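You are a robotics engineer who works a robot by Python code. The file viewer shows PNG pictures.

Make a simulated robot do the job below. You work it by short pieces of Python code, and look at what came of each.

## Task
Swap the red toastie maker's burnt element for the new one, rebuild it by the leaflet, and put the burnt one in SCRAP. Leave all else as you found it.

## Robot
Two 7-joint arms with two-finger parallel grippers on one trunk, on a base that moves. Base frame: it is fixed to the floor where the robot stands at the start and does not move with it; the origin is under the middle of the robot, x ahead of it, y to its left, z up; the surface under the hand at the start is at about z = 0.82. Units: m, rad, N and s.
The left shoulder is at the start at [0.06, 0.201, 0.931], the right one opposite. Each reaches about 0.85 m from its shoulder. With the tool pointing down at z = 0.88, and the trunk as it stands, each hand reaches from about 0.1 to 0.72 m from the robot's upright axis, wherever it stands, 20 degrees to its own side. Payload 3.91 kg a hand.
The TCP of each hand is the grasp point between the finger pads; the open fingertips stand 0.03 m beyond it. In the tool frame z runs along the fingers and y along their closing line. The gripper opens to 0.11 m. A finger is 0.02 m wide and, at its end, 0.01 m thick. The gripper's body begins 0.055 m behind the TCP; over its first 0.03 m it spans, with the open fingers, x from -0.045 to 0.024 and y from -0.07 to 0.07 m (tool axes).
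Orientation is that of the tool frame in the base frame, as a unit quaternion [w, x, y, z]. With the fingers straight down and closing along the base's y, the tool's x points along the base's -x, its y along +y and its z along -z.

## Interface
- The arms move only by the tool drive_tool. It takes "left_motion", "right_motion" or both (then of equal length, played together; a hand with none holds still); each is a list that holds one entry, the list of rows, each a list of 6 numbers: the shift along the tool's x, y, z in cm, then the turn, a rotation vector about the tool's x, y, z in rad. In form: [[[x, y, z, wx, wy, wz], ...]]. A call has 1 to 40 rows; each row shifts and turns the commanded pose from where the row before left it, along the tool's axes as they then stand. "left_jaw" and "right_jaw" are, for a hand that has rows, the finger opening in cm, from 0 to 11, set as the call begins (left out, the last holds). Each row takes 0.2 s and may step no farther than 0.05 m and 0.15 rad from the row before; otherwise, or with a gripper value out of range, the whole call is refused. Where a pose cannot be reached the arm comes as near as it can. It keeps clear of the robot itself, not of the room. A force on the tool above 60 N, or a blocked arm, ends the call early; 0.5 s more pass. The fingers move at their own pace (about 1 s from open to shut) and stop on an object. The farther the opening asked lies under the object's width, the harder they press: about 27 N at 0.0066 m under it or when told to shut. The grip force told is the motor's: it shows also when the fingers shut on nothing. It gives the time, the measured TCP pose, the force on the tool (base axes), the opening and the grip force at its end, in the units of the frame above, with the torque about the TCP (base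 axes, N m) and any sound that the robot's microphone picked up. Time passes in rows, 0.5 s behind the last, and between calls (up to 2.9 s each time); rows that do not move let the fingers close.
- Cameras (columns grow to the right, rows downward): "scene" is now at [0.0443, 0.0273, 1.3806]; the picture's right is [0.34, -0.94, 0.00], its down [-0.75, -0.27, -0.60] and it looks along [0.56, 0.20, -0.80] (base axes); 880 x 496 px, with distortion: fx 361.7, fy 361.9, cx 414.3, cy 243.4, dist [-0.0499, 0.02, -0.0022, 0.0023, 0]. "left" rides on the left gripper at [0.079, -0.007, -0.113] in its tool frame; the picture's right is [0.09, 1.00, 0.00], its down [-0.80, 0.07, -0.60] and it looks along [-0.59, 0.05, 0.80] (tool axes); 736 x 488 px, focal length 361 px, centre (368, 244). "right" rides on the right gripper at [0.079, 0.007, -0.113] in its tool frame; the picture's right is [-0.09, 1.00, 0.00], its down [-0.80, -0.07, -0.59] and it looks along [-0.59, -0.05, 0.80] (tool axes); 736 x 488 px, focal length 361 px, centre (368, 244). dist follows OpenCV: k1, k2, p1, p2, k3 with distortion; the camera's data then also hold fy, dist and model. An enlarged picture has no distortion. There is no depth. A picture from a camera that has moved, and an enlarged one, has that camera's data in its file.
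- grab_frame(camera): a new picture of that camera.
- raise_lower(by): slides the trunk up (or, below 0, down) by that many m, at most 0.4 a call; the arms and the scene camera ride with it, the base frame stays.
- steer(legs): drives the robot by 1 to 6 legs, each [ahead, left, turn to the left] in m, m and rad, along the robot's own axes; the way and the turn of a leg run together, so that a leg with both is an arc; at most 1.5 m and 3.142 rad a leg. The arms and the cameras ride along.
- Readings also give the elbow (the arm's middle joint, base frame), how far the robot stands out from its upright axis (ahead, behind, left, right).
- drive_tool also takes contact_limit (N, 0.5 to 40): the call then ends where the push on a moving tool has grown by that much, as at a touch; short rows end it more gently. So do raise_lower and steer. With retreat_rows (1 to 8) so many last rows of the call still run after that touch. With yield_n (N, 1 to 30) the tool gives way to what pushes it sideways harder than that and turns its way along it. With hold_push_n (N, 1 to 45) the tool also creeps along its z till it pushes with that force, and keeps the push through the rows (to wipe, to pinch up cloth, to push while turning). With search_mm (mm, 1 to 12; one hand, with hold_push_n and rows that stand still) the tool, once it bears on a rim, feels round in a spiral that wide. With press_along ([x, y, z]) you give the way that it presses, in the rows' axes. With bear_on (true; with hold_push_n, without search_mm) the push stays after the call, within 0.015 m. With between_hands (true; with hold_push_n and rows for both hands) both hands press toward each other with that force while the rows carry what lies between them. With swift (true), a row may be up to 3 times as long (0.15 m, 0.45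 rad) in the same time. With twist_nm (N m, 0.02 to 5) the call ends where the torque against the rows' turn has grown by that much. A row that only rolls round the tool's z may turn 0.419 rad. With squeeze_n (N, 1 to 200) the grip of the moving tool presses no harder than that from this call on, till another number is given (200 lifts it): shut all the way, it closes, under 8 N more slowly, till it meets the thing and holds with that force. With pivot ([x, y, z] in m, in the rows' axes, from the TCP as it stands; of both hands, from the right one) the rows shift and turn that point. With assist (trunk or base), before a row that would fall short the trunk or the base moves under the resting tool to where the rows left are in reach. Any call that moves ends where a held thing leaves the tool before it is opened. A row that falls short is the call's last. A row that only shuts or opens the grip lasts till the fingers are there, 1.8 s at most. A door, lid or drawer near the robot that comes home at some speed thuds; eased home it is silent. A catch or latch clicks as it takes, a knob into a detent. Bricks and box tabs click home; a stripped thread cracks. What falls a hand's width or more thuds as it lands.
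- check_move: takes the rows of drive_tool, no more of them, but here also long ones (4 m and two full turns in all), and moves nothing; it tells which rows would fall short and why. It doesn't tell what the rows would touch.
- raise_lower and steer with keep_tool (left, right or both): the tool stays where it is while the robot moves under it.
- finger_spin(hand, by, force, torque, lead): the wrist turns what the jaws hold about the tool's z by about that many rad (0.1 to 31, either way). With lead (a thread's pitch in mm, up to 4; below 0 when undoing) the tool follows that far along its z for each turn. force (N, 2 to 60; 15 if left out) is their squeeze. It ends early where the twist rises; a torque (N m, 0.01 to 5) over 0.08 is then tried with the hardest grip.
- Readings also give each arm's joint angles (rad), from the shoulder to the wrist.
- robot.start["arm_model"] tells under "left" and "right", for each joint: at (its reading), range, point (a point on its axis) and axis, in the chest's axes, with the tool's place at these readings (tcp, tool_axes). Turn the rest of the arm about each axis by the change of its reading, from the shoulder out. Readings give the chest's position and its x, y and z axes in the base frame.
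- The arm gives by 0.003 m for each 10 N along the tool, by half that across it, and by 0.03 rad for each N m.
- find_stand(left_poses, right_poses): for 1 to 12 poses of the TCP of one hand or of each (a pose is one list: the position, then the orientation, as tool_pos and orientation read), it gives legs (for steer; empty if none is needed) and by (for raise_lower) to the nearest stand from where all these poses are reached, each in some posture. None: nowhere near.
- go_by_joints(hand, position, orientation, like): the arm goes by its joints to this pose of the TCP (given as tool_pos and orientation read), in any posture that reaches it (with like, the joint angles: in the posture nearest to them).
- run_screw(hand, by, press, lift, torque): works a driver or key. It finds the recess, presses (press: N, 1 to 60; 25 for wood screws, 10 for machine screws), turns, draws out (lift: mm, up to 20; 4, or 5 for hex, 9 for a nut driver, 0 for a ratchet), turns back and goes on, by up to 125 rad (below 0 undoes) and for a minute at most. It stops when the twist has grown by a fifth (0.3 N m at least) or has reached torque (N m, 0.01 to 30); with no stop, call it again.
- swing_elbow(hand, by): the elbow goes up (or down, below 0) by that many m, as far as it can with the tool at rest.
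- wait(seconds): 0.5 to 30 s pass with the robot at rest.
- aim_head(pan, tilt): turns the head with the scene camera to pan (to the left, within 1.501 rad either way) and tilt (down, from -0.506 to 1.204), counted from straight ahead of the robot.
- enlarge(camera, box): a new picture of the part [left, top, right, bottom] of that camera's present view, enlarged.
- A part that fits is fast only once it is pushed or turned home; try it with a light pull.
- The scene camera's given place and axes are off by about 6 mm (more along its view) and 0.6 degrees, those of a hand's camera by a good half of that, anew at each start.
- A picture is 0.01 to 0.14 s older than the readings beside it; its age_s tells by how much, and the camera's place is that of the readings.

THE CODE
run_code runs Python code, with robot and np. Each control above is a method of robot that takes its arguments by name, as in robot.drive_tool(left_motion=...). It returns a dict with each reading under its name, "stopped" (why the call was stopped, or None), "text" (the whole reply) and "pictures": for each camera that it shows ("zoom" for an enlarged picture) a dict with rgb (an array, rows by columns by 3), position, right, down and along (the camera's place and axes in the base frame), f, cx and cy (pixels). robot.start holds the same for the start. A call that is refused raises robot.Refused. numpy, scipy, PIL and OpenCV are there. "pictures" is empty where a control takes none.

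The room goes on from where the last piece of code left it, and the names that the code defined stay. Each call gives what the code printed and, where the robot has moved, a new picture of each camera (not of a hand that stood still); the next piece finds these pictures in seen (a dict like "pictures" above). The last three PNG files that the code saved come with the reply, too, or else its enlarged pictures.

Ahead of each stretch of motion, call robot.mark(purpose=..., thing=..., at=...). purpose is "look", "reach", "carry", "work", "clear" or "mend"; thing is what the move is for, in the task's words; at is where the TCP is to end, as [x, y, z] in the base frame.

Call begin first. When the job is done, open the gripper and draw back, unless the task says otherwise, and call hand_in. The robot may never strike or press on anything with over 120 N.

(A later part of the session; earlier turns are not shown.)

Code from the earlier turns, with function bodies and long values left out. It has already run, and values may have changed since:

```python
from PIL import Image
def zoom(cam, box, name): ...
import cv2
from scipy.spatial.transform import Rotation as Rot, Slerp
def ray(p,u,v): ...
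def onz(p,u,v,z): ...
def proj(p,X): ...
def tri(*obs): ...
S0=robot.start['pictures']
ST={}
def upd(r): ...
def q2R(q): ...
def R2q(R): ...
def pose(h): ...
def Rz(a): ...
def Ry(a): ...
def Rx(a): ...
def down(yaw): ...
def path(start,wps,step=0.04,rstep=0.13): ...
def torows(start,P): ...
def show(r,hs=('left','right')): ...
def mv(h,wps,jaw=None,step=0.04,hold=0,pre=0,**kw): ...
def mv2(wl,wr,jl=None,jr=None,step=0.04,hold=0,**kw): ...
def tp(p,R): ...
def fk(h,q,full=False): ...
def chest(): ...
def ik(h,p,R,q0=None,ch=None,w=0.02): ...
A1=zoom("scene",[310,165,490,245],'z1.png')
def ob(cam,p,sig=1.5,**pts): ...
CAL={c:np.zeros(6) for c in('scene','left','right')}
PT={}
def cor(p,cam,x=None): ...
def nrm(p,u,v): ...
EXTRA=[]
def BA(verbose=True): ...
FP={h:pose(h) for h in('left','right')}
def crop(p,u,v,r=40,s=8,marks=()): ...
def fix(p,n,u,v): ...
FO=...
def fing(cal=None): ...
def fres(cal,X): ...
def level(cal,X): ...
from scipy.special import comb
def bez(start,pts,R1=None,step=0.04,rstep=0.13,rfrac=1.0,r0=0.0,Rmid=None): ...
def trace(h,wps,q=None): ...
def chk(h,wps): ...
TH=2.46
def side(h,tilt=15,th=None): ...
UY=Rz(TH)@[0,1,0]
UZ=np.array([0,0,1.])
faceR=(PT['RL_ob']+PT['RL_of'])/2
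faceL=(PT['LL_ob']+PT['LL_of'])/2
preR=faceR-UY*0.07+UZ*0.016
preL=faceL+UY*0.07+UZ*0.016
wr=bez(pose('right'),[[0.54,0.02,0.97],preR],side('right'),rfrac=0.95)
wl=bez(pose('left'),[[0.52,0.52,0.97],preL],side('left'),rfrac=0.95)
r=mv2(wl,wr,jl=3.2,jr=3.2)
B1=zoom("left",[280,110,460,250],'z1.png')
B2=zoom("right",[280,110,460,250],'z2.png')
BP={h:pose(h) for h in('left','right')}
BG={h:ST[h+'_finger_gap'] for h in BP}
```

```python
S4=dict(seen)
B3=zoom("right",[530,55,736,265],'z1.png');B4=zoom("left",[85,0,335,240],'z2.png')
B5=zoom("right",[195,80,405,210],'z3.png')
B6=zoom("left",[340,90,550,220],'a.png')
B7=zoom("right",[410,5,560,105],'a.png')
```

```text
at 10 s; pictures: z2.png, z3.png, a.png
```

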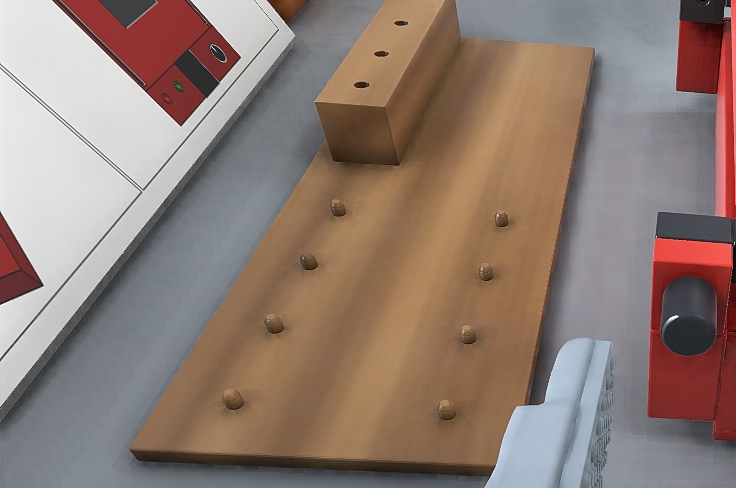

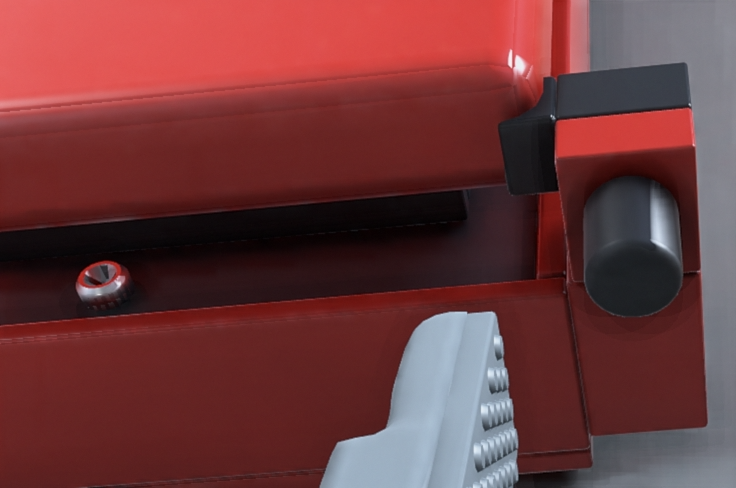

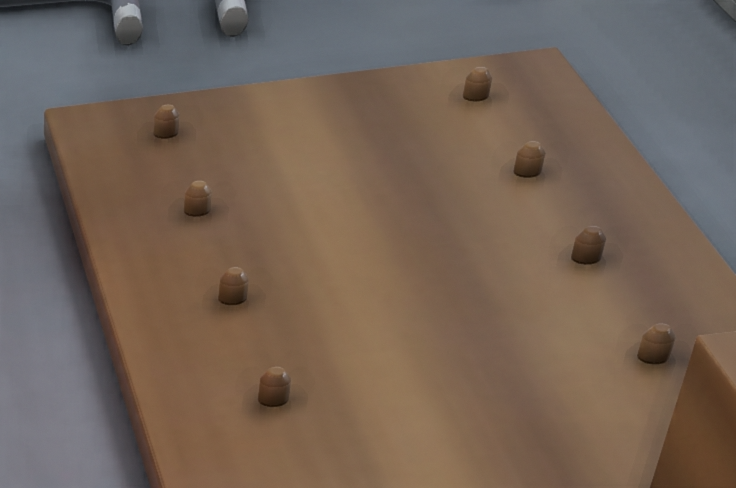

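```python
def mont(items,name,r=15,s=6,cols=6):
    T=[]
    for lab,p,u,v in items:
        iu,iv=int(round(u)),int(round(v))
        im=Image.fromarray(p['rgb']).crop((iu-r,iv-r,iu+r+1,iv+r+1)).resize(((2*r+1)*s,)*2,Image.BICUBIC);a=np.array(im).astype(float)
        lo,hi=np.percentile(a,0.5),np.percentile(a,99.5);a=np.clip((a-lo)/max(hi-lo,60)*255,0,255).astype(np.uint8).copy()
        c=(int((u-iu+r+.5)*s),int((v-iv+r+.5)*s))
        cv2.drawMarker(a,c,(0,255,0),cv2.MARKER_CROSS,14,1)
        for k in range(-r,r+1,5):
            x=int((k+r+.5)*s);cv2.line(a,(x,a.shape[0]-6),(x,a.shape[0]),(255,255,0),1);cv2.line(a,(0,x),(6,x),(255,255,0),1)
        cv2.putText(a,f'{lab} {u:.0f},{v:.0f}',(8,12),0,.42,(0,255,255),1);a[:,-1]=255;a[-1]=255;T.append(a)
    while len(T)%cols:T.append(np.zeros_like(T[0]))
    Image.fromarray(np.vstack([np.hstack(T[i:i+cols]) for i in range(0,len(T),cols)])).save(name)
it=[]
for n in('LL_ob','LL_of','LL_ib','LL_if'):it.append((n,B1,*proj(cor(B1,'left'),PT[n])))
for n in('RL_ob','RL_of','RL_ib','RL_if'):it.append((n,B5,*proj(cor(B5,'right'),PT[n])))
for n in('h1','h2','h3','h4','blkFL','blkFR'):it.append((n,B3,*proj(cor(B3,'right'),PT[n])))
for n in('h1','h2','h3','blkFL','bBL','bFR'):it.append((n,B4,*proj(cor(B4,'left'),PT[n])))
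it+=[('f',B1,228,202),('f',B1,504,225),('f',B2,251,191),('f',B2,531,166)]
mont(it,'z1.png',r=20,s=5)
Image.fromarray(B3['rgb']).save('z2.png')
```

```text
at 10 s; pictures: z1.png, z2.png
```

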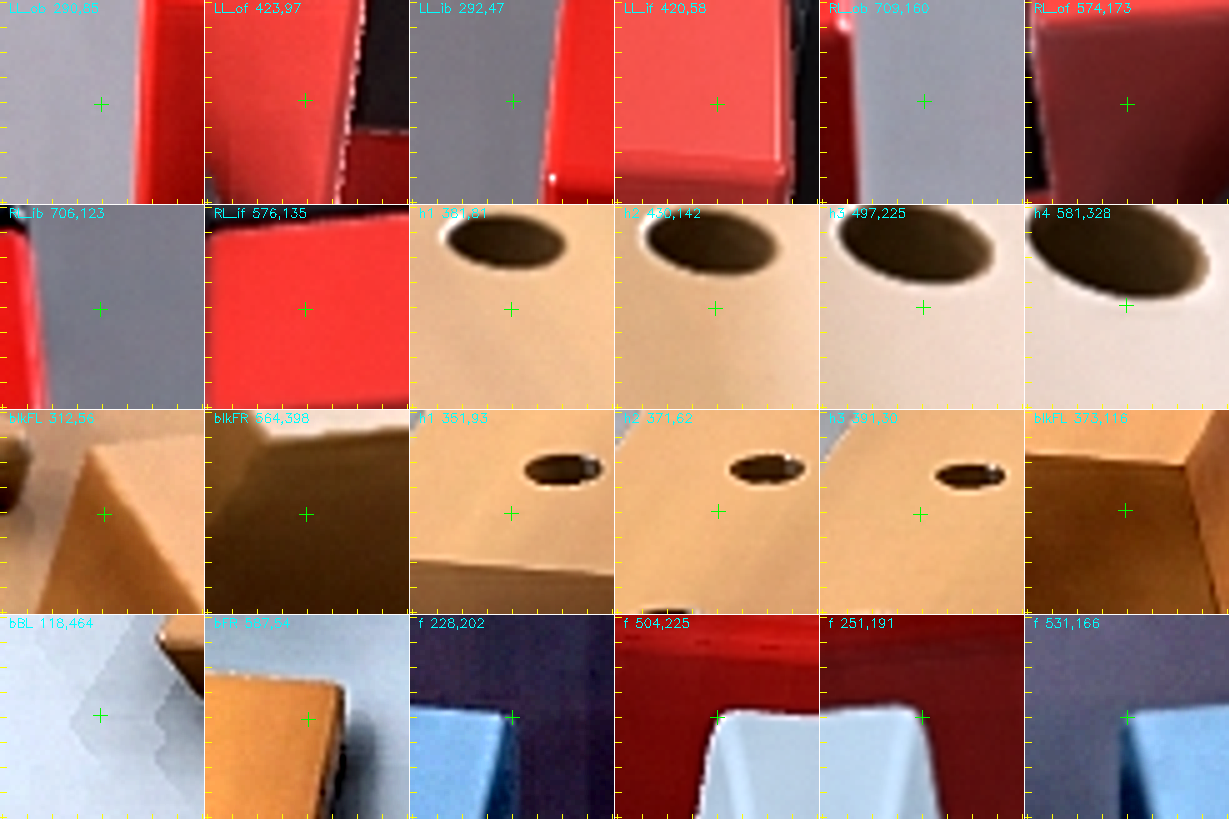

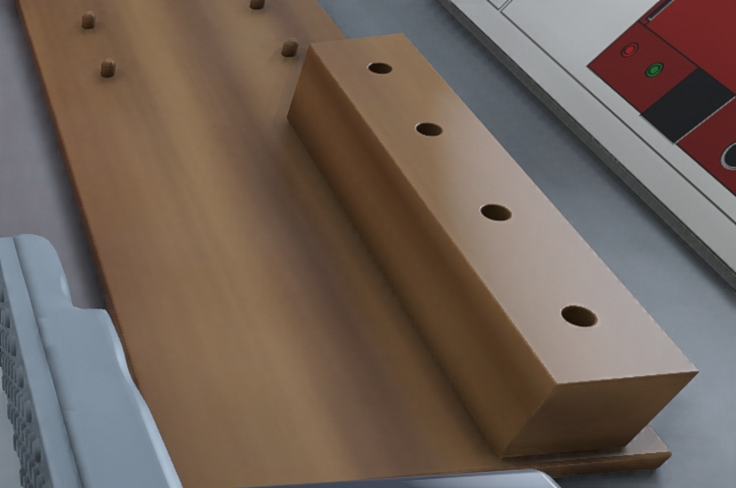

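```python
ob('left',B1,2,LL_ob=(300,64),LL_of=(434,73),LL_ib=(303,25),LL_if=(435,35),Lpin=(359,191))
ob('right',B5,2,RL_ob=(695,145),RL_of=(555,158),RL_ib=(692,108),RL_if=(555,121),Rpin=(633,278),scR=(102,272))
ob('right',B3,1.2,h1=(380,68),h2=(429,129.5),h3=(496,212.5),h4=(579,316),blkFL=(310,44),blkFR=(556,383),blkBL=(403,33),blkBR=(698,372))
ob('left',B4,1.2,h1=(361.5,85),h2=(381.5,53.5),h3=(401,23),blkFL=(385,107),blkBL=(315,102),bBL=(130,448),bFR=(594,48))
ob('right',B7,1.5,bBL=(557,48),p1=(167,107),p2=(199,184),p3=(235,270),p4=(276,370),p5=(481,69),p6=(533,144),p7=(593,229),p8=(661,327))
ob('left',B4,2,p1=(447,403),p2=(468,329),p3=(486,266),p4=(502,213),p5=(230,392),p6=(272,317),p7=(307,256),p8=(337,202))
ob('scene',A1,2,p1=(142,280),p2=(230,276),p3=(318,272),p4=(405,268),p5=(151,169),p6=(235,166),p7=(318,162),p8=(401,159),blkBL=(488,99),blkBR=(808,86),Lpin=(57,345))
FO2=[(h,p,u,v,sx,sy,FP[h],0.11) for h,p,u,v,sx,sy in FO]+[('left',B1,228,202,1,-1,BP['left'],BG['left']),('left',B1,504,225,1,1,BP['left'],BG['left']),('right',B2,250,190,1,-1,BP['right'],BG['right']),('right',B2,531,166,1,1,BP['right'],BG['right'])]
def fsolve(cal):
    # least-squares corner (a,delta,zt) common to all; residual = distance to rays
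    A=[];b=[]
    for h,p,u,v,sx,sy,(P,R),g in FO2:
        o,d=ray(cor(p,h,cal[h]),u,v);o=R.T@(o-P);d=R.T@d
        M=np.eye(3)-np.outer(d,d);A.append(M@np.diag([sx,sy,1]));b.append(M@(o-[0,sy*g/2,0]))
    A=np.vstack(A);b=np.concatenate(b);x=np.linalg.lstsq(A,b,rcond=None)[0]
    return x,A@x-b
def fres(cal,X):
    x,e=fsolve(cal);return np.r_[e/0.0003,(x[2]-0.029)/0.003]
def level(cal,X):
    r=[]
    for g in LEVELS:
        z=np.array([X[n][2] for n in g if n in X])
        if len(z)>1:r+=list((z-z.mean())/0.0004)
    return np.array(r)
LEVELS=[['RL_ob','RL_of','RL_if','RL_ib','LL_ob','LL_of','LL_if','LL_ib'],['e1','e2','e3','e4'],['h1','h2','h3','h4','blkFL','blkFR','blkBL','blkBR'],['tFL','tFR'],['bBL','bFR'],['p%d'%i for i in range(1,9)]]
EXTRA[:]=[fres,level]
BA();print(fsolve(CAL))
```

```text
LK_ib [0.5438 0.3515 0.8905] sd [2.3 1.3 2.5] res [0.3 0.2]
LL_ib [0.5443 0.3649 0.8897] sd [0.4 0.5 0.4] res [0.2 0.4 0.4]
LL_if [0.5247 0.3641 0.8899] sd [0.4 0.5 0.4] res [0.2 0.4 0.3]
LL_ob [0.5438 0.3746 0.8897] sd [0.4 0.5 0.4] res [0.1 0.3 0.2]
LL_of [0.5244 0.3737 0.8898] sd [0.4 0.5 0.4] res [0.3 0.1 0.3]
Lpin [0.5335 0.3896 0.8799] sd [0.4 0.8 0.7] res [0.3 0.7]
RK_ib [0.5518 0.1578 0.8908] sd [1.3 0.6 1.5] res [0.6 0.2 0.5]
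RL_ib [0.5535 0.1452 0.8896] sd [0.4 0.4 0.4] res [0.6 0.4 0.5 0.4]
RL_if [0.5339 0.1442 0.8897] sd [0.4 0.4 0.4] res [0.2 0.7 1.1 1.2]
RL_ob [0.5539 0.1358 0.8896] sd [0.4 0.4 0.4] res [0.8 0.1 0.9 0.5]
RL_of [0.5343 0.1346 0.8898] sd [0.4 0.4 0.4] res [1.5 0.5 1.  0.7]
Rpin [0.5449 0.12   0.8787] sd [0.4 0.5 0.6] res [0.7 1.  3.1 1.4]
bBL [0.6909 0.4013 0.8278] sd [0.5 0.5 0.5] res [0.1 0.5 0.5 0.1]
bFR [0.6039 0.0858 0.8274] sd [0.7 0.5 0.6] res [0.5 0.4 0.6 0.8]
blkBL [0.6941 0.2347 0.8528] sd [0.5 0.6 0.4] res [0.4 0.4 0.3]
blkBR [0.7037 0.0953 0.8528] sd [0.7 0.6 0.5] res [0.1 0.2]
blkFL [0.6666 0.2329 0.8528] sd [0.5 0.5 0.4] res [0.7 0.4 0.2 0.4]
blkFR [0.6763 0.0935 0.8529] sd [0.6 0.5 0.5] res [0.3 1.3 0.4]
dhole [0.3214 0.542  0.8542] sd [0.6 0.5 1.2] res [0.5 1.2 1.2]
dtip [0.5006 0.6077 0.827 ] sd [1.4 0.7 1.9] res [0.2 0.4]
e1 [0.6947 0.5503 0.8247] sd [1.2 0.9 1.1] res [0.3 0.3]
e2 [0.6915 0.4544 0.8247] sd [1.2 0.8 1.1] res [0.2 0.3]
e3 [0.5442 0.5544 0.8247] sd [0.8 0.5 1. ] res [0.2 0.5 0.5]
e4 [0.5415 0.4586 0.8246] sd [0.7 0.5 1. ] res [0.1 0.3 0.4]
h1 [0.6816 0.2162 0.8528] sd [0.5 0.5 0.4] res [0.3 0.3 0.1 0.1]
h2 [0.6839 0.1842 0.8528] sd [0.5 0.5 0.4] res [0.1 0.4 0.2 0.3]
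h3 [0.6866 0.1483 0.8528] sd [0.5 0.5 0.4] res [0.2 0.2 0.1 0.1]
h4 [0.6892 0.1125 0.8527] sd [0.7 0.5 0.5] res [0.2 0.5 0.2]
knobI [0.3475 0.1687 0.8704] sd [1.7 0.7 3.3] res [0.3 0.3]
lampG [0.3463 0.305  0.8684] sd [1.8 1.3 3.7] res [0.1 0.1]
lampR [0.3446 0.3447 0.8689] sd [1.1 0.7 2. ] res [0.4 0.8 0.7]
p1 [0.6057 0.3756 0.8331] sd [0.5 0.6 0.4] res [0.2 0.4 0.4]
p2 [0.6084 0.3399 0.833 ] sd [0.5 0.7 0.4] res [0.2 0.4 0.2]
p3 [0.611  0.3041 0.8331] sd [0.4 0.7 0.4] res [0.1 0.4 0.3]
p4 [0.6135 0.2682 0.8331] sd [0.4 0.6 0.4] res [0.1 0.5 0.3]
p5 [0.6697 0.3802 0.8332] sd [0.5 0.6 0.4] res [0.3 0.3 0.3]
p6 [0.6722 0.3443 0.8332] sd [0.5 0.6 0.4] res [0.2 0.2 0.3]
p7 [0.6749 0.3087 0.8331] sd [0.5 0.7 0.4] res [0.2 0.7 0.5]
p8 [0.6772 0.2727 0.8331] sd [0.5 0.6 0.4] res [0.2 0.4 0.4]
tFL [0.3149 0.366  0.8492] sd [0.9 0.7 2. ] res [0.7 1.3 1.3]
tFR [0.3257 0.1251 0.8492] sd [1.1 0.8 2. ] res [0.4 0.4]
scene [-1.5  5.9  0.7 -1.7  0.4 -6.6] sd [1.2 1.3 0.8 1.8 1.7 0.7]
left [ 2.9  1.   2.7 -4.  -8.9 -1.3] sd [0.4 0.5 0.7 1.8 2.1 1.7]
right [ -3.    4.7   4.   -9.1 -11.3  -1.7] sd [0.4 0.4 0.7 1.5 1.7 1.5]
rms 0.4203134483656523
(array([0.0104, 0.0011, 0.0295]), array([ 0.0008,  0.    ,  0.0004, -0.0001,  0.0003,  0.    ,  0.0005, -0.0003,  0.0004, -0.0004, -0.0006, -0.    ,  0.0011, -0.0005,  0.0003,
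        0.0002, -0.0002,  0.    ,  0.0009, -0.0002,  0.0005,  0.    , -0.0003,  0.0001,  0.    ,  0.0002,  0.    ,  0.0001,  0.0005, -0.    ,
       -0.0018,  0.0006, -0.0007, -0.0018,  0.0012, -0.0009]))
at 10 s; pictures: none, as the robot has not moved
```

```python
def camM(p):
    M=np.array([p['right'],p['down'],p['along']],float).T;U,_,Vt=np.linalg.svd(M);return U@Vt
CT={}
for h in('left','right'):
    P=np.array(robot.start[h+'_tool_pos']);R=q2R(robot.start[h+'_orientation'])
    print(h,R.T@(S0[h]['position']-P),(R.T@camM(S0[h])).T)
r=robot.grab_frame(camera='right');print(r['text']);print(r.keys())
for h,p in(('left',B1),('right',B2),('right',B5),('right',S4['right']),('right',r['pictures']['right'])):
    P,R=BP[h];print(h,p['position'],R.T@(p['position']-P),(R.T@camM(p)).T.ravel())
```

```text
left [ 0.0776 -0.0082 -0.1133] [[ 0.0878  0.9961  0.0014]
 [-0.8002  0.0714 -0.5954]
 [-0.5933  0.0511  0.8034]]
right [ 0.0794  0.0087 -0.1136] [[-0.0883  0.9961  0.0023]
 [-0.8012 -0.0697 -0.5943]
 [-0.5918 -0.0543  0.8043]]
taken
dict_keys(['stopped', 'text', 'taken', 'pictures'])
left [0.5346 0.5339 0.9988] [ 0.0788 -0.0084 -0.1125] [ 0.0867  0.9962  0.0011 -0.8008  0.0704 -0.5947 -0.5926  0.0507  0.8039]
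right [ 0.5591 -0.0223  0.9975] [ 0.0807  0.0064 -0.1114] [-0.0866  0.9962  0.     -0.8023 -0.0697 -0.5929 -0.5906 -0.0514  0.8053]
right [ 0.5591 -0.0223  0.9975] [ 0.0807  0.0064 -0.1114] [-0.0866  0.9962  0.     -0.8023 -0.0697 -0.5929 -0.5906 -0.0514  0.8053]
right [ 0.5591 -0.0223  0.9975] [ 0.0807  0.0064 -0.1114] [-0.0866  0.9962  0.     -0.8023 -0.0697 -0.5929 -0.5906 -0.0514  0.8053]
right [ 0.5591 -0.0223  0.9975] [ 0.0807  0.0064 -0.1114] [-0.0866  0.9962  0.     -0.8023 -0.0697 -0.5929 -0.5906 -0.0514  0.8053]
at 10 s; pictures: none, as the robot has not moved
```

```python
def nomcam(h):
    s=-5 if h=='left' else 5;a=np.radians(36.45)
    M=np.array([[0,1,0],[-np.cos(a),0,-np.sin(a)],[-np.sin(a),0,np.cos(a)]]).T
    return Rz(s)@np.array([0.0793,0,-0.113]),Rz(s)@M
CT={h:nomcam(h) for h in('left','right')};print(CT['left'])
def toolof(h,p):
    t,M=CT[h];R=camM(p)@M.T;return np.array(p['position'])-R@t,R
def grab(c): return robot.grab_frame(camera=c)['pictures'][c]
def pose(h): return toolof(h,grab(h))
FO2=[(h,p,u,v,sx,sy,toolof(h,p),g) for h,p,u,v,sx,sy,_,g in FO2]
BA(['h','RL','LL','Rpin','Lpin']);print(fsolve(CAL))
print(pose('left'),pose('right'))
def show(r,hs=('left','right')):
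    print('t',r.get('t'),'stopped:',r.get('stopped'))
    for h in hs:
        P,R=pose(h)
        print(' ',h,P,'z',R[:,2].round(3),'y',R[:,1].round(3),'F',r[h+'_ft_force'],'M',r[h+'_moment'],'gap',r[h+'_finger_gap'],'gf',r[h+'_finger_force'])
    for line in r['text'].split('\n'):
        k=line.split(':')[0]
        if k not in robot.start and line.strip() and 'joints allow' not in k: print('  >>',line)
```

```text
(array([ 0.079 , -0.0069, -0.113 ]), array([[ 0.0872, -0.8013, -0.5919],
       [ 0.9962,  0.0701,  0.0518],
       [ 0.    , -0.5941,  0.8044]]))
LL_ib [0.5454 0.3654 0.8892] sd [0.4 0.5 0.4] res [0.6 0.7 0.6]
LL_if [0.5259 0.3647 0.8894] sd [0.4 0.5 0.4] res [0.3 0.3 0.3]
LL_ob [0.5449 0.3751 0.8891] sd [0.4 0.5 0.4] res [0.5 0.6 0.5]
LL_of [0.5256 0.3743 0.8893] sd [0.4 0.5 0.4] res [0.5 0.4 0.6]
Lpin [0.5347 0.39   0.8792] sd [0.4 0.8 0.7] res [0.4 1. ]
RL_ib [0.554  0.1456 0.8892] sd [0.4 0.4 0.4] res [0.5 0.3 0.6 0.4]
RL_if [0.5344 0.1447 0.8894] sd [0.4 0.4 0.4] res [0.4 0.6 1.1 1.4]
RL_ob [0.5544 0.1363 0.8892] sd [0.3 0.4 0.4] res [0.8 0.1 1.  0.6]
RL_of [0.5348 0.135  0.8894] sd [0.4 0.4 0.4] res [1.6 0.6 1.1 0.8]
Rpin [0.5453 0.1203 0.8786] sd [0.4 0.5 0.6] res [0.7 0.8 2.7 1.2]
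h1 [0.6822 0.2165 0.8523] sd [0.5 0.5 0.4] res [0.4 0.3 0.1 0.1]
h2 [0.6845 0.1845 0.8523] sd [0.5 0.5 0.4] res [0.1 0.4 0.2 0.2]
h3 [0.6872 0.1486 0.8523] sd [0.5 0.5 0.4] res [0.2 0.2 0.2 0.3]
h4 [0.6899 0.1128 0.8522] sd [0.6 0.5 0.5] res [0.1 0.5 0.2]
scene [-2.2  4.6  1.4 -3.2  0.9 -6.5] sd [1.2 1.3 0.8 1.8 1.7 0.7]
left [ 1.   1.7  3.2 -2.7 -5.5 -0.9] sd [0.4 0.4 0.6 1.7 2.1 1.6]
right [ -2.6   4.5   4.1  -9.8 -11.3  -0.6] sd [0.3 0.4 0.6 1.4 1.6 1.4]
rms 0.4326480196085341
(array([0.0099, 0.001 , 0.0289]), array([ 0.0002,  0.    ,  0.0001,  0.    ,  0.0001,  0.0001,  0.    , -0.0003,  0.0002, -0.0001, -0.0004,  0.0001, -0.    , -0.0002, -0.0001,
       -0.0001, -0.0001, -0.0001,  0.    ,  0.0001, -0.    ,  0.    ,  0.0001, -0.    , -0.    ,  0.    , -0.    ,  0.    ,  0.0001,  0.    ,
       -0.0001, -0.0001, -0.0001, -0.0002,  0.0002, -0.0001]))
(array([0.5321, 0.4447, 0.8935]), array([[ 0.0039, -0.9991,  0.0418],
       [-0.2557, -0.0414, -0.9659],
       [ 0.9668, -0.007 , -0.2556]])) (array([0.5481, 0.0661, 0.892 ]), array([[-0.0102,  0.999 , -0.043 ],
       [ 0.2581,  0.0442,  0.9651],
       [ 0.9661, -0.0013, -0.2583]]))
at 10 s; pictures: none, as the robot has not moved
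```

```python
TH=float(np.degrees(np.arctan2(PT['RL_ob'][0]+PT['RL_of'][0]-PT['LL_ob'][0]-PT['LL_of'][0],PT['LL_ob'][1]+PT['LL_of'][1]-PT['RL_ob'][1]-PT['RL_of'][1])));print(TH)
UY=Rz(TH)@[0,1,0];UX=Rz(TH)@[1,0,0]
faceR=(PT['RL_ob']+PT['RL_of'])/2;faceL=(PT['LL_ob']+PT['LL_of'])/2;faceR[2]=faceL[2]=0.879
gR=faceR-UY*0.0325+UZ*0.006;gL=faceL+UY*0.0325+UZ*0.006
robot.mark(purpose="reach", thing="hinge pins", at=[float(x) for x in gR])
r=mv2([(gL,side('left'))],[(gR,side('right'))],step=0.013)
print(gL,gR)
B1b=zoom("left",[280,110,460,250],'z1.png');B2b=zoom("right",[280,110,460,250],'z2.png');C0=zoom("scene",[290,195,510,250],'z3.png')
```

```text
2.2337890683089587
t 11.8 stopped: None
  left [0.5327 0.4077 0.8847] z [ 0.038 -0.963 -0.266] y [-0.999 -0.041  0.006] F [0.3, -1.2, 0.7] M [0.01, 0.0, 0.0] gap 0.0316 gf 0.0
  right [0.5471 0.1042 0.8834] z [-0.037  0.965 -0.26 ] y [ 0.999  0.038 -0.002] F [-0.2, -0.2, -0.9] M [-0.01, 0.02, 0.0] gap 0.0321 gf 0.0
[0.534  0.4072 0.885 ] [0.5458 0.1032 0.885 ]
at 12 s; pictures: scene, right, left, z1.png, z2.png, z3.png
```

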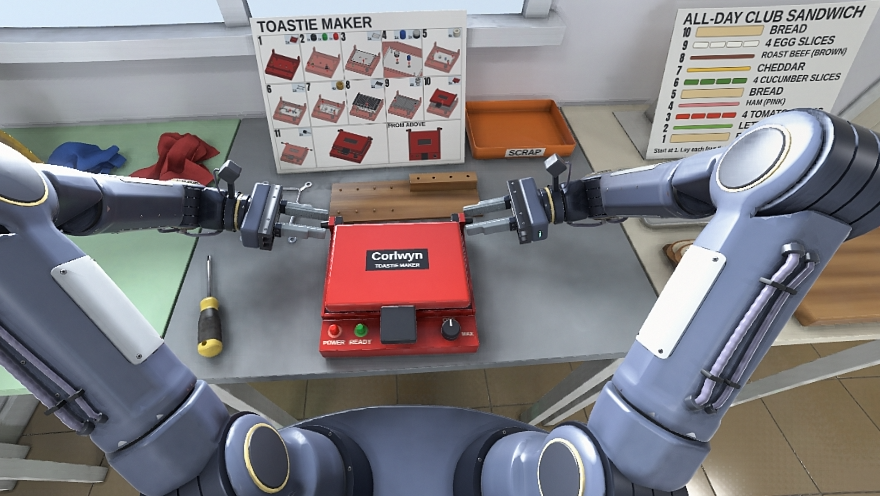

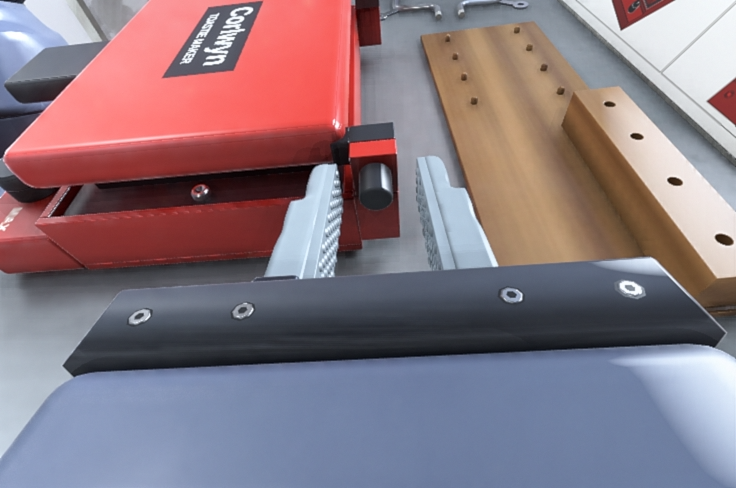

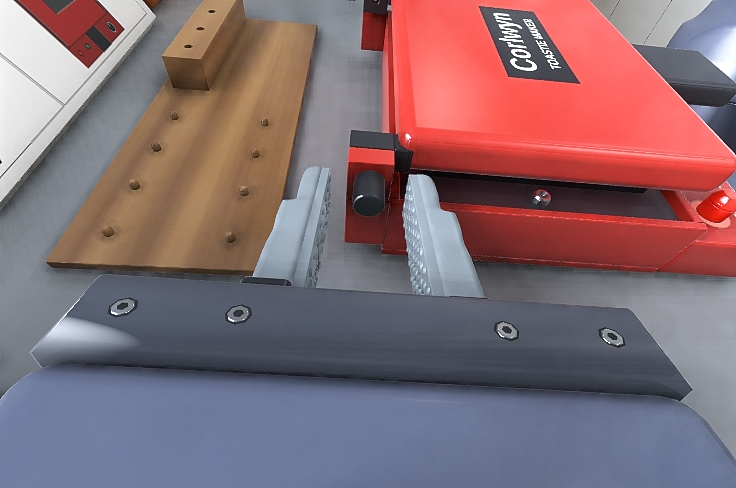

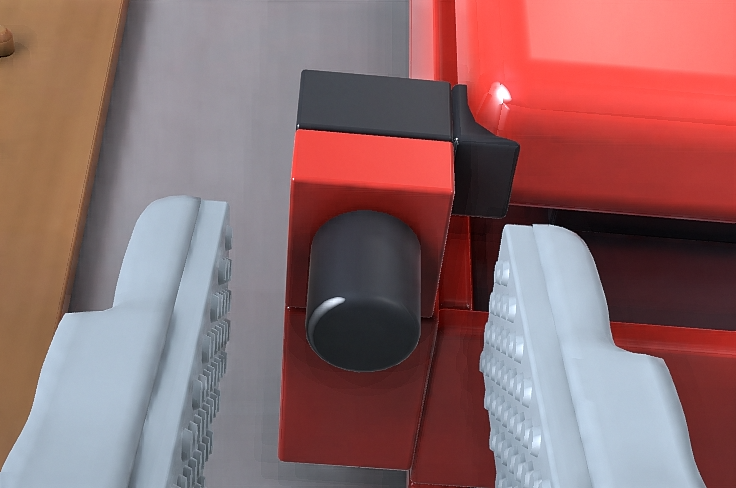

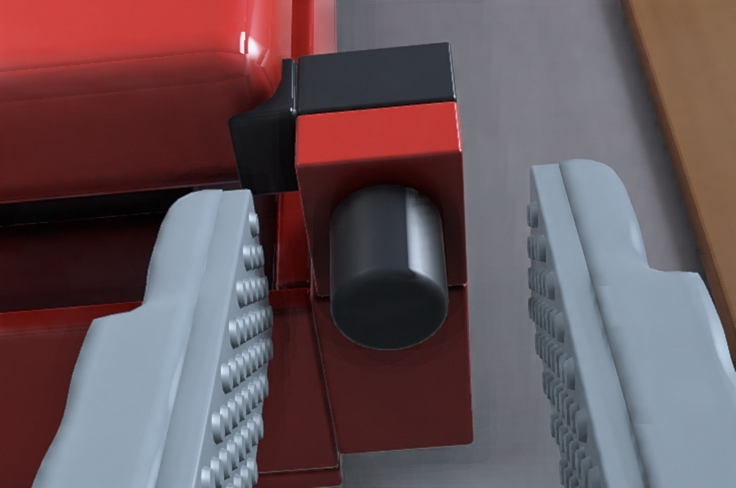

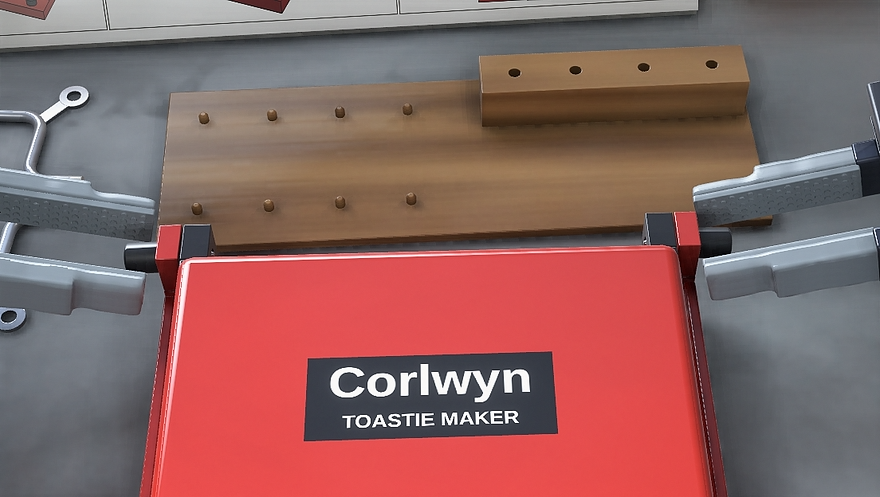

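```python
for p,h,obs in((B1b,'left',dict(LL_ob=(291,179),LL_of=(454,191),LL_ib=(296,128),LL_if=(454,141),Lpin=(363,330))),(B2b,'right',dict(RL_ob=(462,151),RL_of=(296,166),RL_ib=(457,101),RL_if=(297,115),Rpin=(390,305)))):
    for n,uv in obs.items(): print(n,proj(cor(p,h),PT[n]).round(1),uv)
    P,R=toolof(h,p);n='Lpin' if h=='left' else 'Rpin'
    X=onz(cor(p,h),*obs[n],0.879);print('pin end in tool',R.T@(X-P),X)
    print('reading',ST[h+'_tool_pos'],'cam',P,'fk',chest()[1]@fk(h,ST[h+'_joint angles'])[0]+chest()[0])
```

```text
LL_ob [280.  175.1] (291, 179)
LL_of [440.5 187.8] (454, 191)
LL_ib [284.5 124.2] (296, 128)
LL_if [440.4 137.4] (454, 141)
Lpin [348.9 330.7] (363, 330)
pin end in tool [-0.0006  0.0004  0.0192] [0.533  0.3894 0.879 ]
reading [0.5328, 0.4081, 0.8839] cam [0.5327 0.4077 0.8847] fk [0.5329 0.406  0.8866]
RL_ob [458.1 141.4] (462, 151)
RL_of [292.4 157.3] (296, 166)
RL_ib [453.6  93.3] (457, 101)
RL_if [293.9 107.5] (297, 115)
Rpin [387.5 306.4] (390, 305)
pin end in tool [-0.0001 -0.0009  0.0165] [0.5457 0.1201 0.879 ]
reading [0.5476, 0.1028, 0.8832] cam [0.5471 0.1042 0.8834] fk [0.5467 0.101  0.8837]
at 12 s; pictures: none, as the robot has not moved
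```

```python
EST={};NE={}
def meas(h):
    P,R=toolof(h,grab(h));P2=np.array(ST[h+'_tool_pos']);R2=q2R(ST[h+'_orientation'])
    return 0.6*P+0.4*P2,R@Rot.from_rotvec(0.3*Rot.from_matrix(R.T@R2).as_rotvec()).as_matrix()
def reset(h): EST[h]=meas(h);NE[h]=1
def pose(h): return EST[h][0].copy(),EST[h][1].copy()
def after(h,end,r,kw):
    if r['stopped'] or any(k in kw for k in('hold_push_n','yield_n','search_mm')): reset(h);return
    P,R=meas(h);EST[h]=end
    if np.linalg.norm(P-end[0])>0.005 and np.linalg.norm(r[h+'_ft_force'])<3: print('  !! far from plan',P-end[0]);reset(h);return
    if np.linalg.norm(r[h+'_ft_force'])<2.5:
        NE[h]+=1;K=max(1/NE[h],0.12)
        EST[h]=(end[0]+K*(P-end[0]),end[1]@Rot.from_rotvec(K*Rot.from_matrix(end[1].T@R).as_rotvec()).as_matrix())
def show(r,hs=('left','right')):
    print('t',r.get('t'),'stopped:',r.get('stopped'))
    for h in hs:
        P,R=meas(h)
        print(' ',h,P,'est',EST[h][0],'z',R[:,2].round(3),'y',R[:,1].round(3),'F',r[h+'_ft_force'],'M',r[h+'_moment'],'gap',r[h+'_finger_gap'],'gf',r[h+'_finger_force'])
    for line in r['text'].split('\n'):
        k=line.split(':')[0]
        if k not in robot.start and line.strip() and 'joints allow' not in k: print('  >>',line)
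def drive(W,J={},step=0.04,hold=0,pre=0,**kw):
    a={};rs={};ends={}
    for h,w in W.items():
        s=pose(h);P=path(s,w,step);rs[h]=[[0.]*6]*pre+torows(s,P);ends[h]=P[-1] if P else s
    n=max(len(v) for v in rs.values())+hold
    for h in rs:a[h+'_motion']=[rs[h]+[[0.]*6]*(n-len(rs[h]))]
    for h,j in J.items():
        if j is not None:a[h+'_jaw']=j
    r=upd(robot.drive_tool(**a,**kw))
    for h in W:after(h,ends[h],r,kw)
    show(r,tuple(W));return r
def mv(h,wps,jaw=None,**kw): return drive({h:wps},{h:jaw},**kw)
def mv2(wl,wr,jl=None,jr=None,**kw): return drive({'left':wl,'right':wr},{'left':jl,'right':jr},**kw)
def mark(p,t,at): robot.mark(purpose=p,thing=t,at=[float(x) for x in at])
EST['left']=(np.array([0.5337,0.4074,0.8846]),side('left'));EST['right']=(np.array([0.5466,0.1036,0.884]),side('right'));NE={'left':3,'right':3}
mark('reach','hinge pins',gR)
r=mv2([],[],jl=0,jr=0,hold=1)
PINGRIP={h:pose(h) for h in EST}
G1=zoom("left",[280,110,460,250],'a.png');G2=zoom("right",[280,110,460,250],'b.png')
Image.fromarray(np.hstack([G1['rgb'],G2['rgb']])).save('z1.png')
```

```text
t 12.6 stopped: None
  left [0.5325 0.4081 0.8849] est [0.5334 0.4076 0.8847] z [ 0.038 -0.963 -0.266] y [-0.999 -0.041  0.006] F [-0.3, -0.6, -0.6] M [0.0, 0.0, -0.02] gap 0.0126 gf 26.8
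  right [0.5462 0.1037 0.8842] est [0.5465 0.1036 0.8841] z [-0.038  0.965 -0.26 ] y [0.999 0.039 0.   ] F [-1.4, -0.6, 0.5] M [-0.05, 0.0, 0.09] gap 0.0197 gf 26.4
  >> left_mean force: [-0.04, 0.02, 0.08]
  >> right_mean force: [-1.03, 0.07, 0.17]
at 13 s; pictures: scene, right, left, a.png, b.png, z1.png
```

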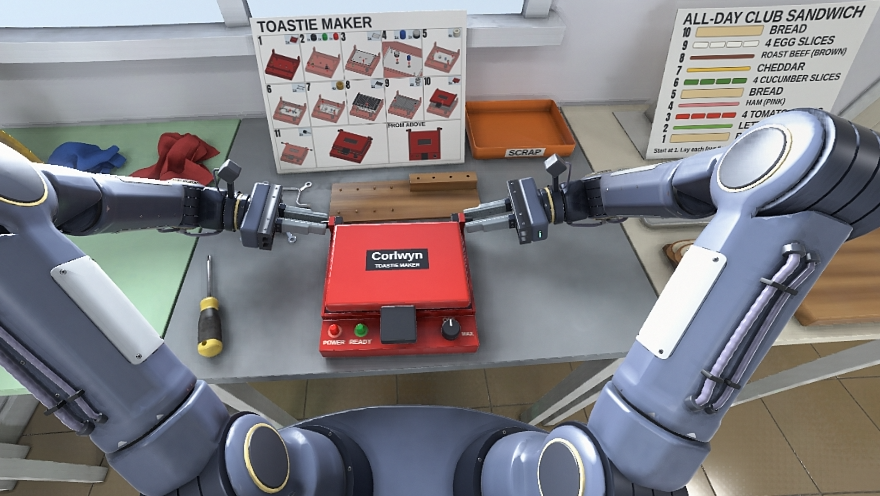

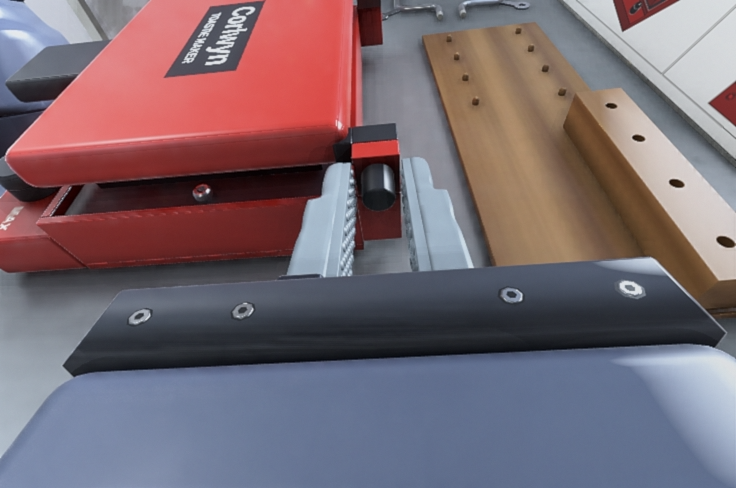

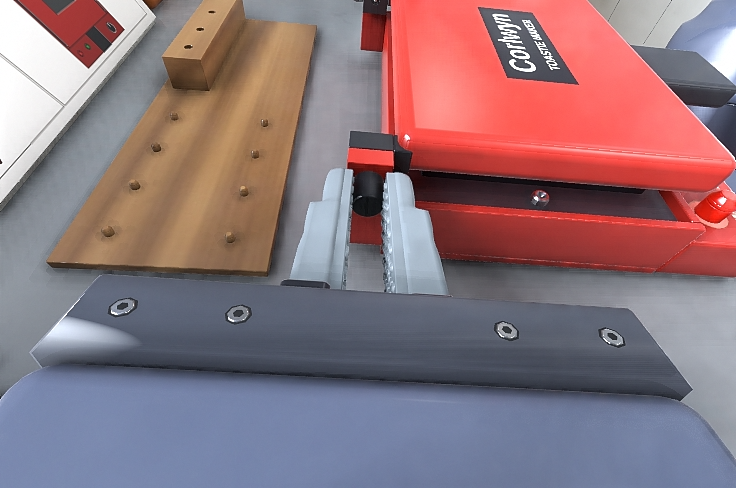

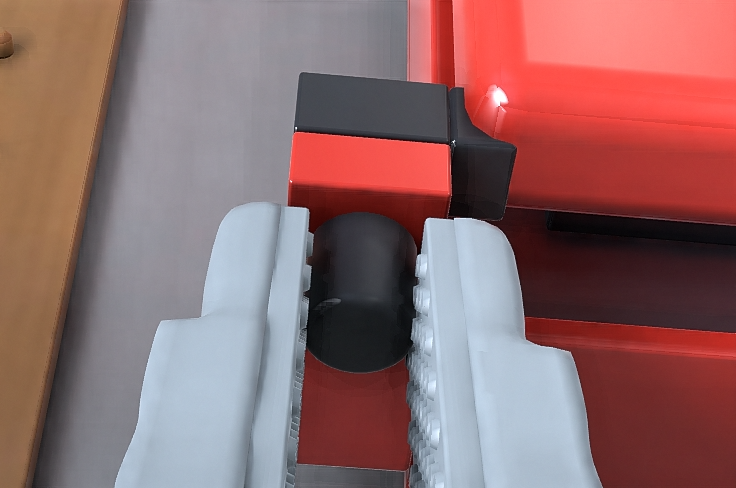

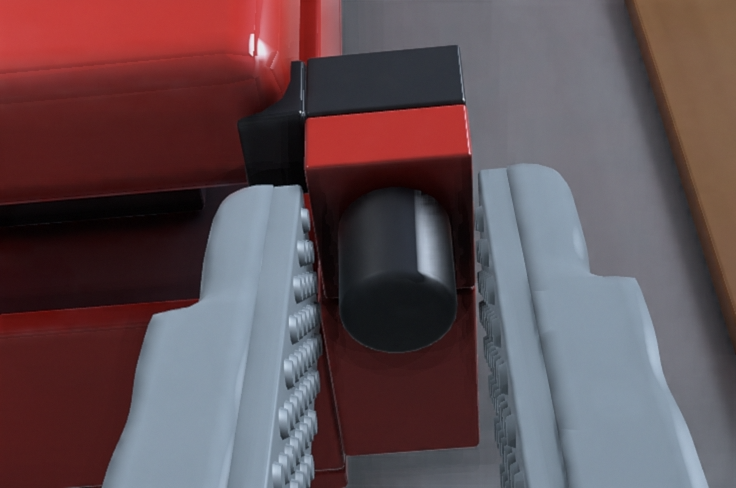

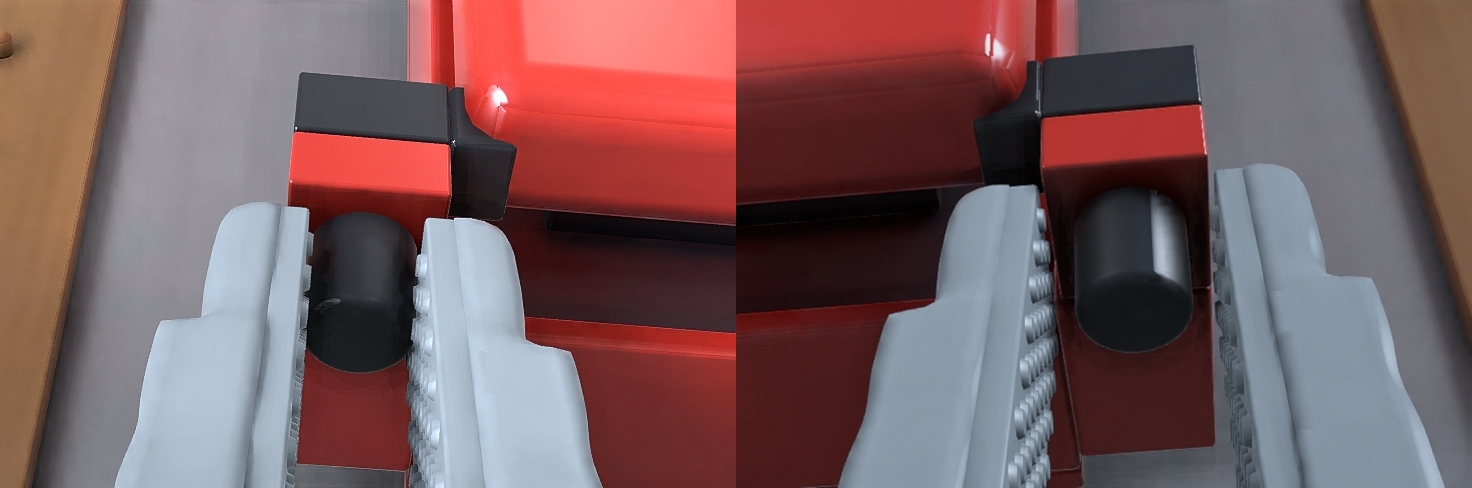

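```python
p,R=pose('right');t=p-UY*0.0025-UX*0.0005+UZ*0.0003
mark('mend','right hinge pin',t)
r=mv('right',[(t,R)],jaw=2.6,pre=3)
r=mv('right',[],jaw=0,hold=1)
G2=zoom("right",[280,110,460,250],'z1.png')
PINGRIP={h:pose(h) for h in EST}
```

```text
t 14.0 stopped: None
  right [0.5467 0.1003 0.8846] est [0.5462 0.1009 0.8844] z [-0.039  0.965 -0.261] y [ 0.999  0.04  -0.001] F [-0.6, 0.0, 0.6] M [-0.02, 0.01, -0.02] gap 0.0257 gf 0.0
t 14.8 stopped: None
  right [0.5466 0.1004 0.8849] est [0.5463 0.1008 0.8845] z [-0.038  0.965 -0.261] y [ 0.999  0.04  -0.001] F [0.2, -0.5, 0.1] M [0.0, -0.01, 0.0] gap 0.0127 gf 26.9
  >> left_mean force: [-0.35, 0.15, 0.2]
  >> right_mean force: [0.19, -0.37, 0.04]
at 15 s; pictures: scene, right, z1.png
```

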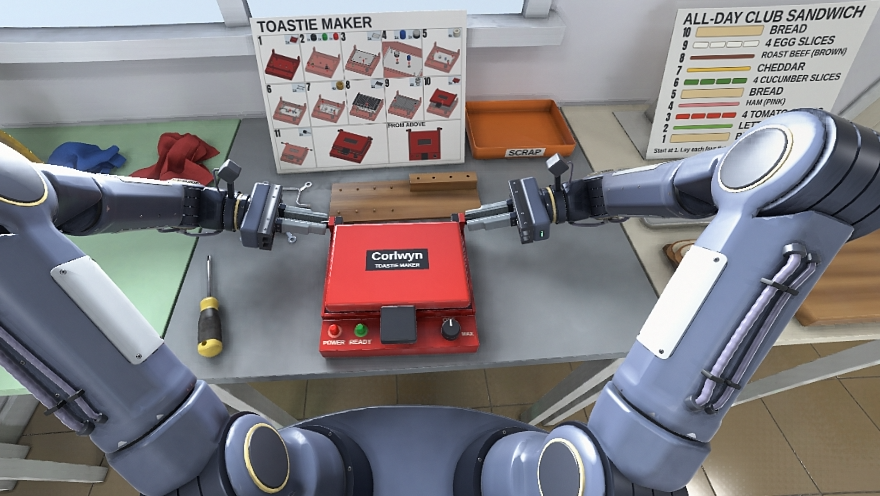

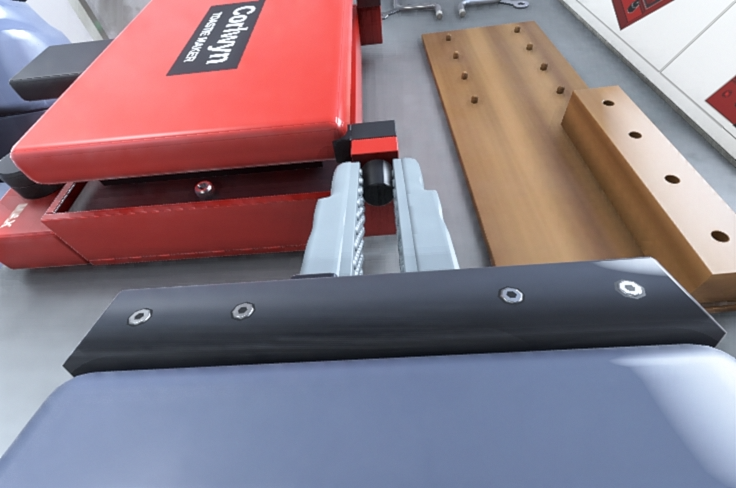

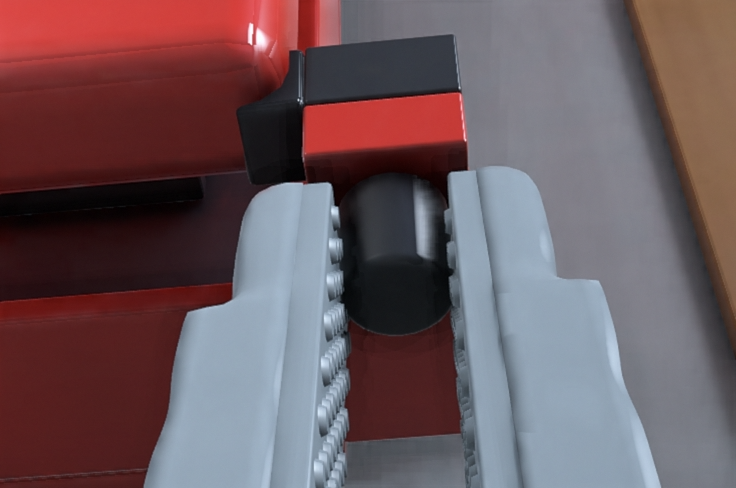

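```python
pl,Rl=pose('left');pr,Rr=pose('right')
mark('work','hinge pins',pr-UY*0.032)
r=mv2([(pl+UY*0.006,Rl,0.002),(pl+UY*0.032,Rl,0.005)],[(pr-UY*0.006,Rr,0.002),(pr-UY*0.032,Rr,0.005)],contact_limit=25)
G3=zoom("left",[280,90,460,230],'a.png');G4=zoom("right",[280,90,460,230],'b.png')
G5=zoom("scene",[290,195,510,250],'z3.png')
```

```text
t 17.1 stopped: None
  left [0.5318 0.4396 0.885 ] est [0.5321 0.4396 0.8847] z [ 0.038 -0.963 -0.266] y [-0.999 -0.041  0.006] F [0.0, 0.6, -0.8] M [0.0, 0.05, -0.02] gap 0.0126 gf 26.6
  right [0.548  0.0688 0.8843] est [0.5476 0.0689 0.8845] z [-0.038  0.965 -0.261] y [ 0.999  0.04  -0.   ] F [0.7, 1.1, -0.3] M [-0.03, -0.02, 0.0] gap 0.0127 gf 27.2
at 17 s; pictures: scene, right, left, a.png, b.png, z3.png
```

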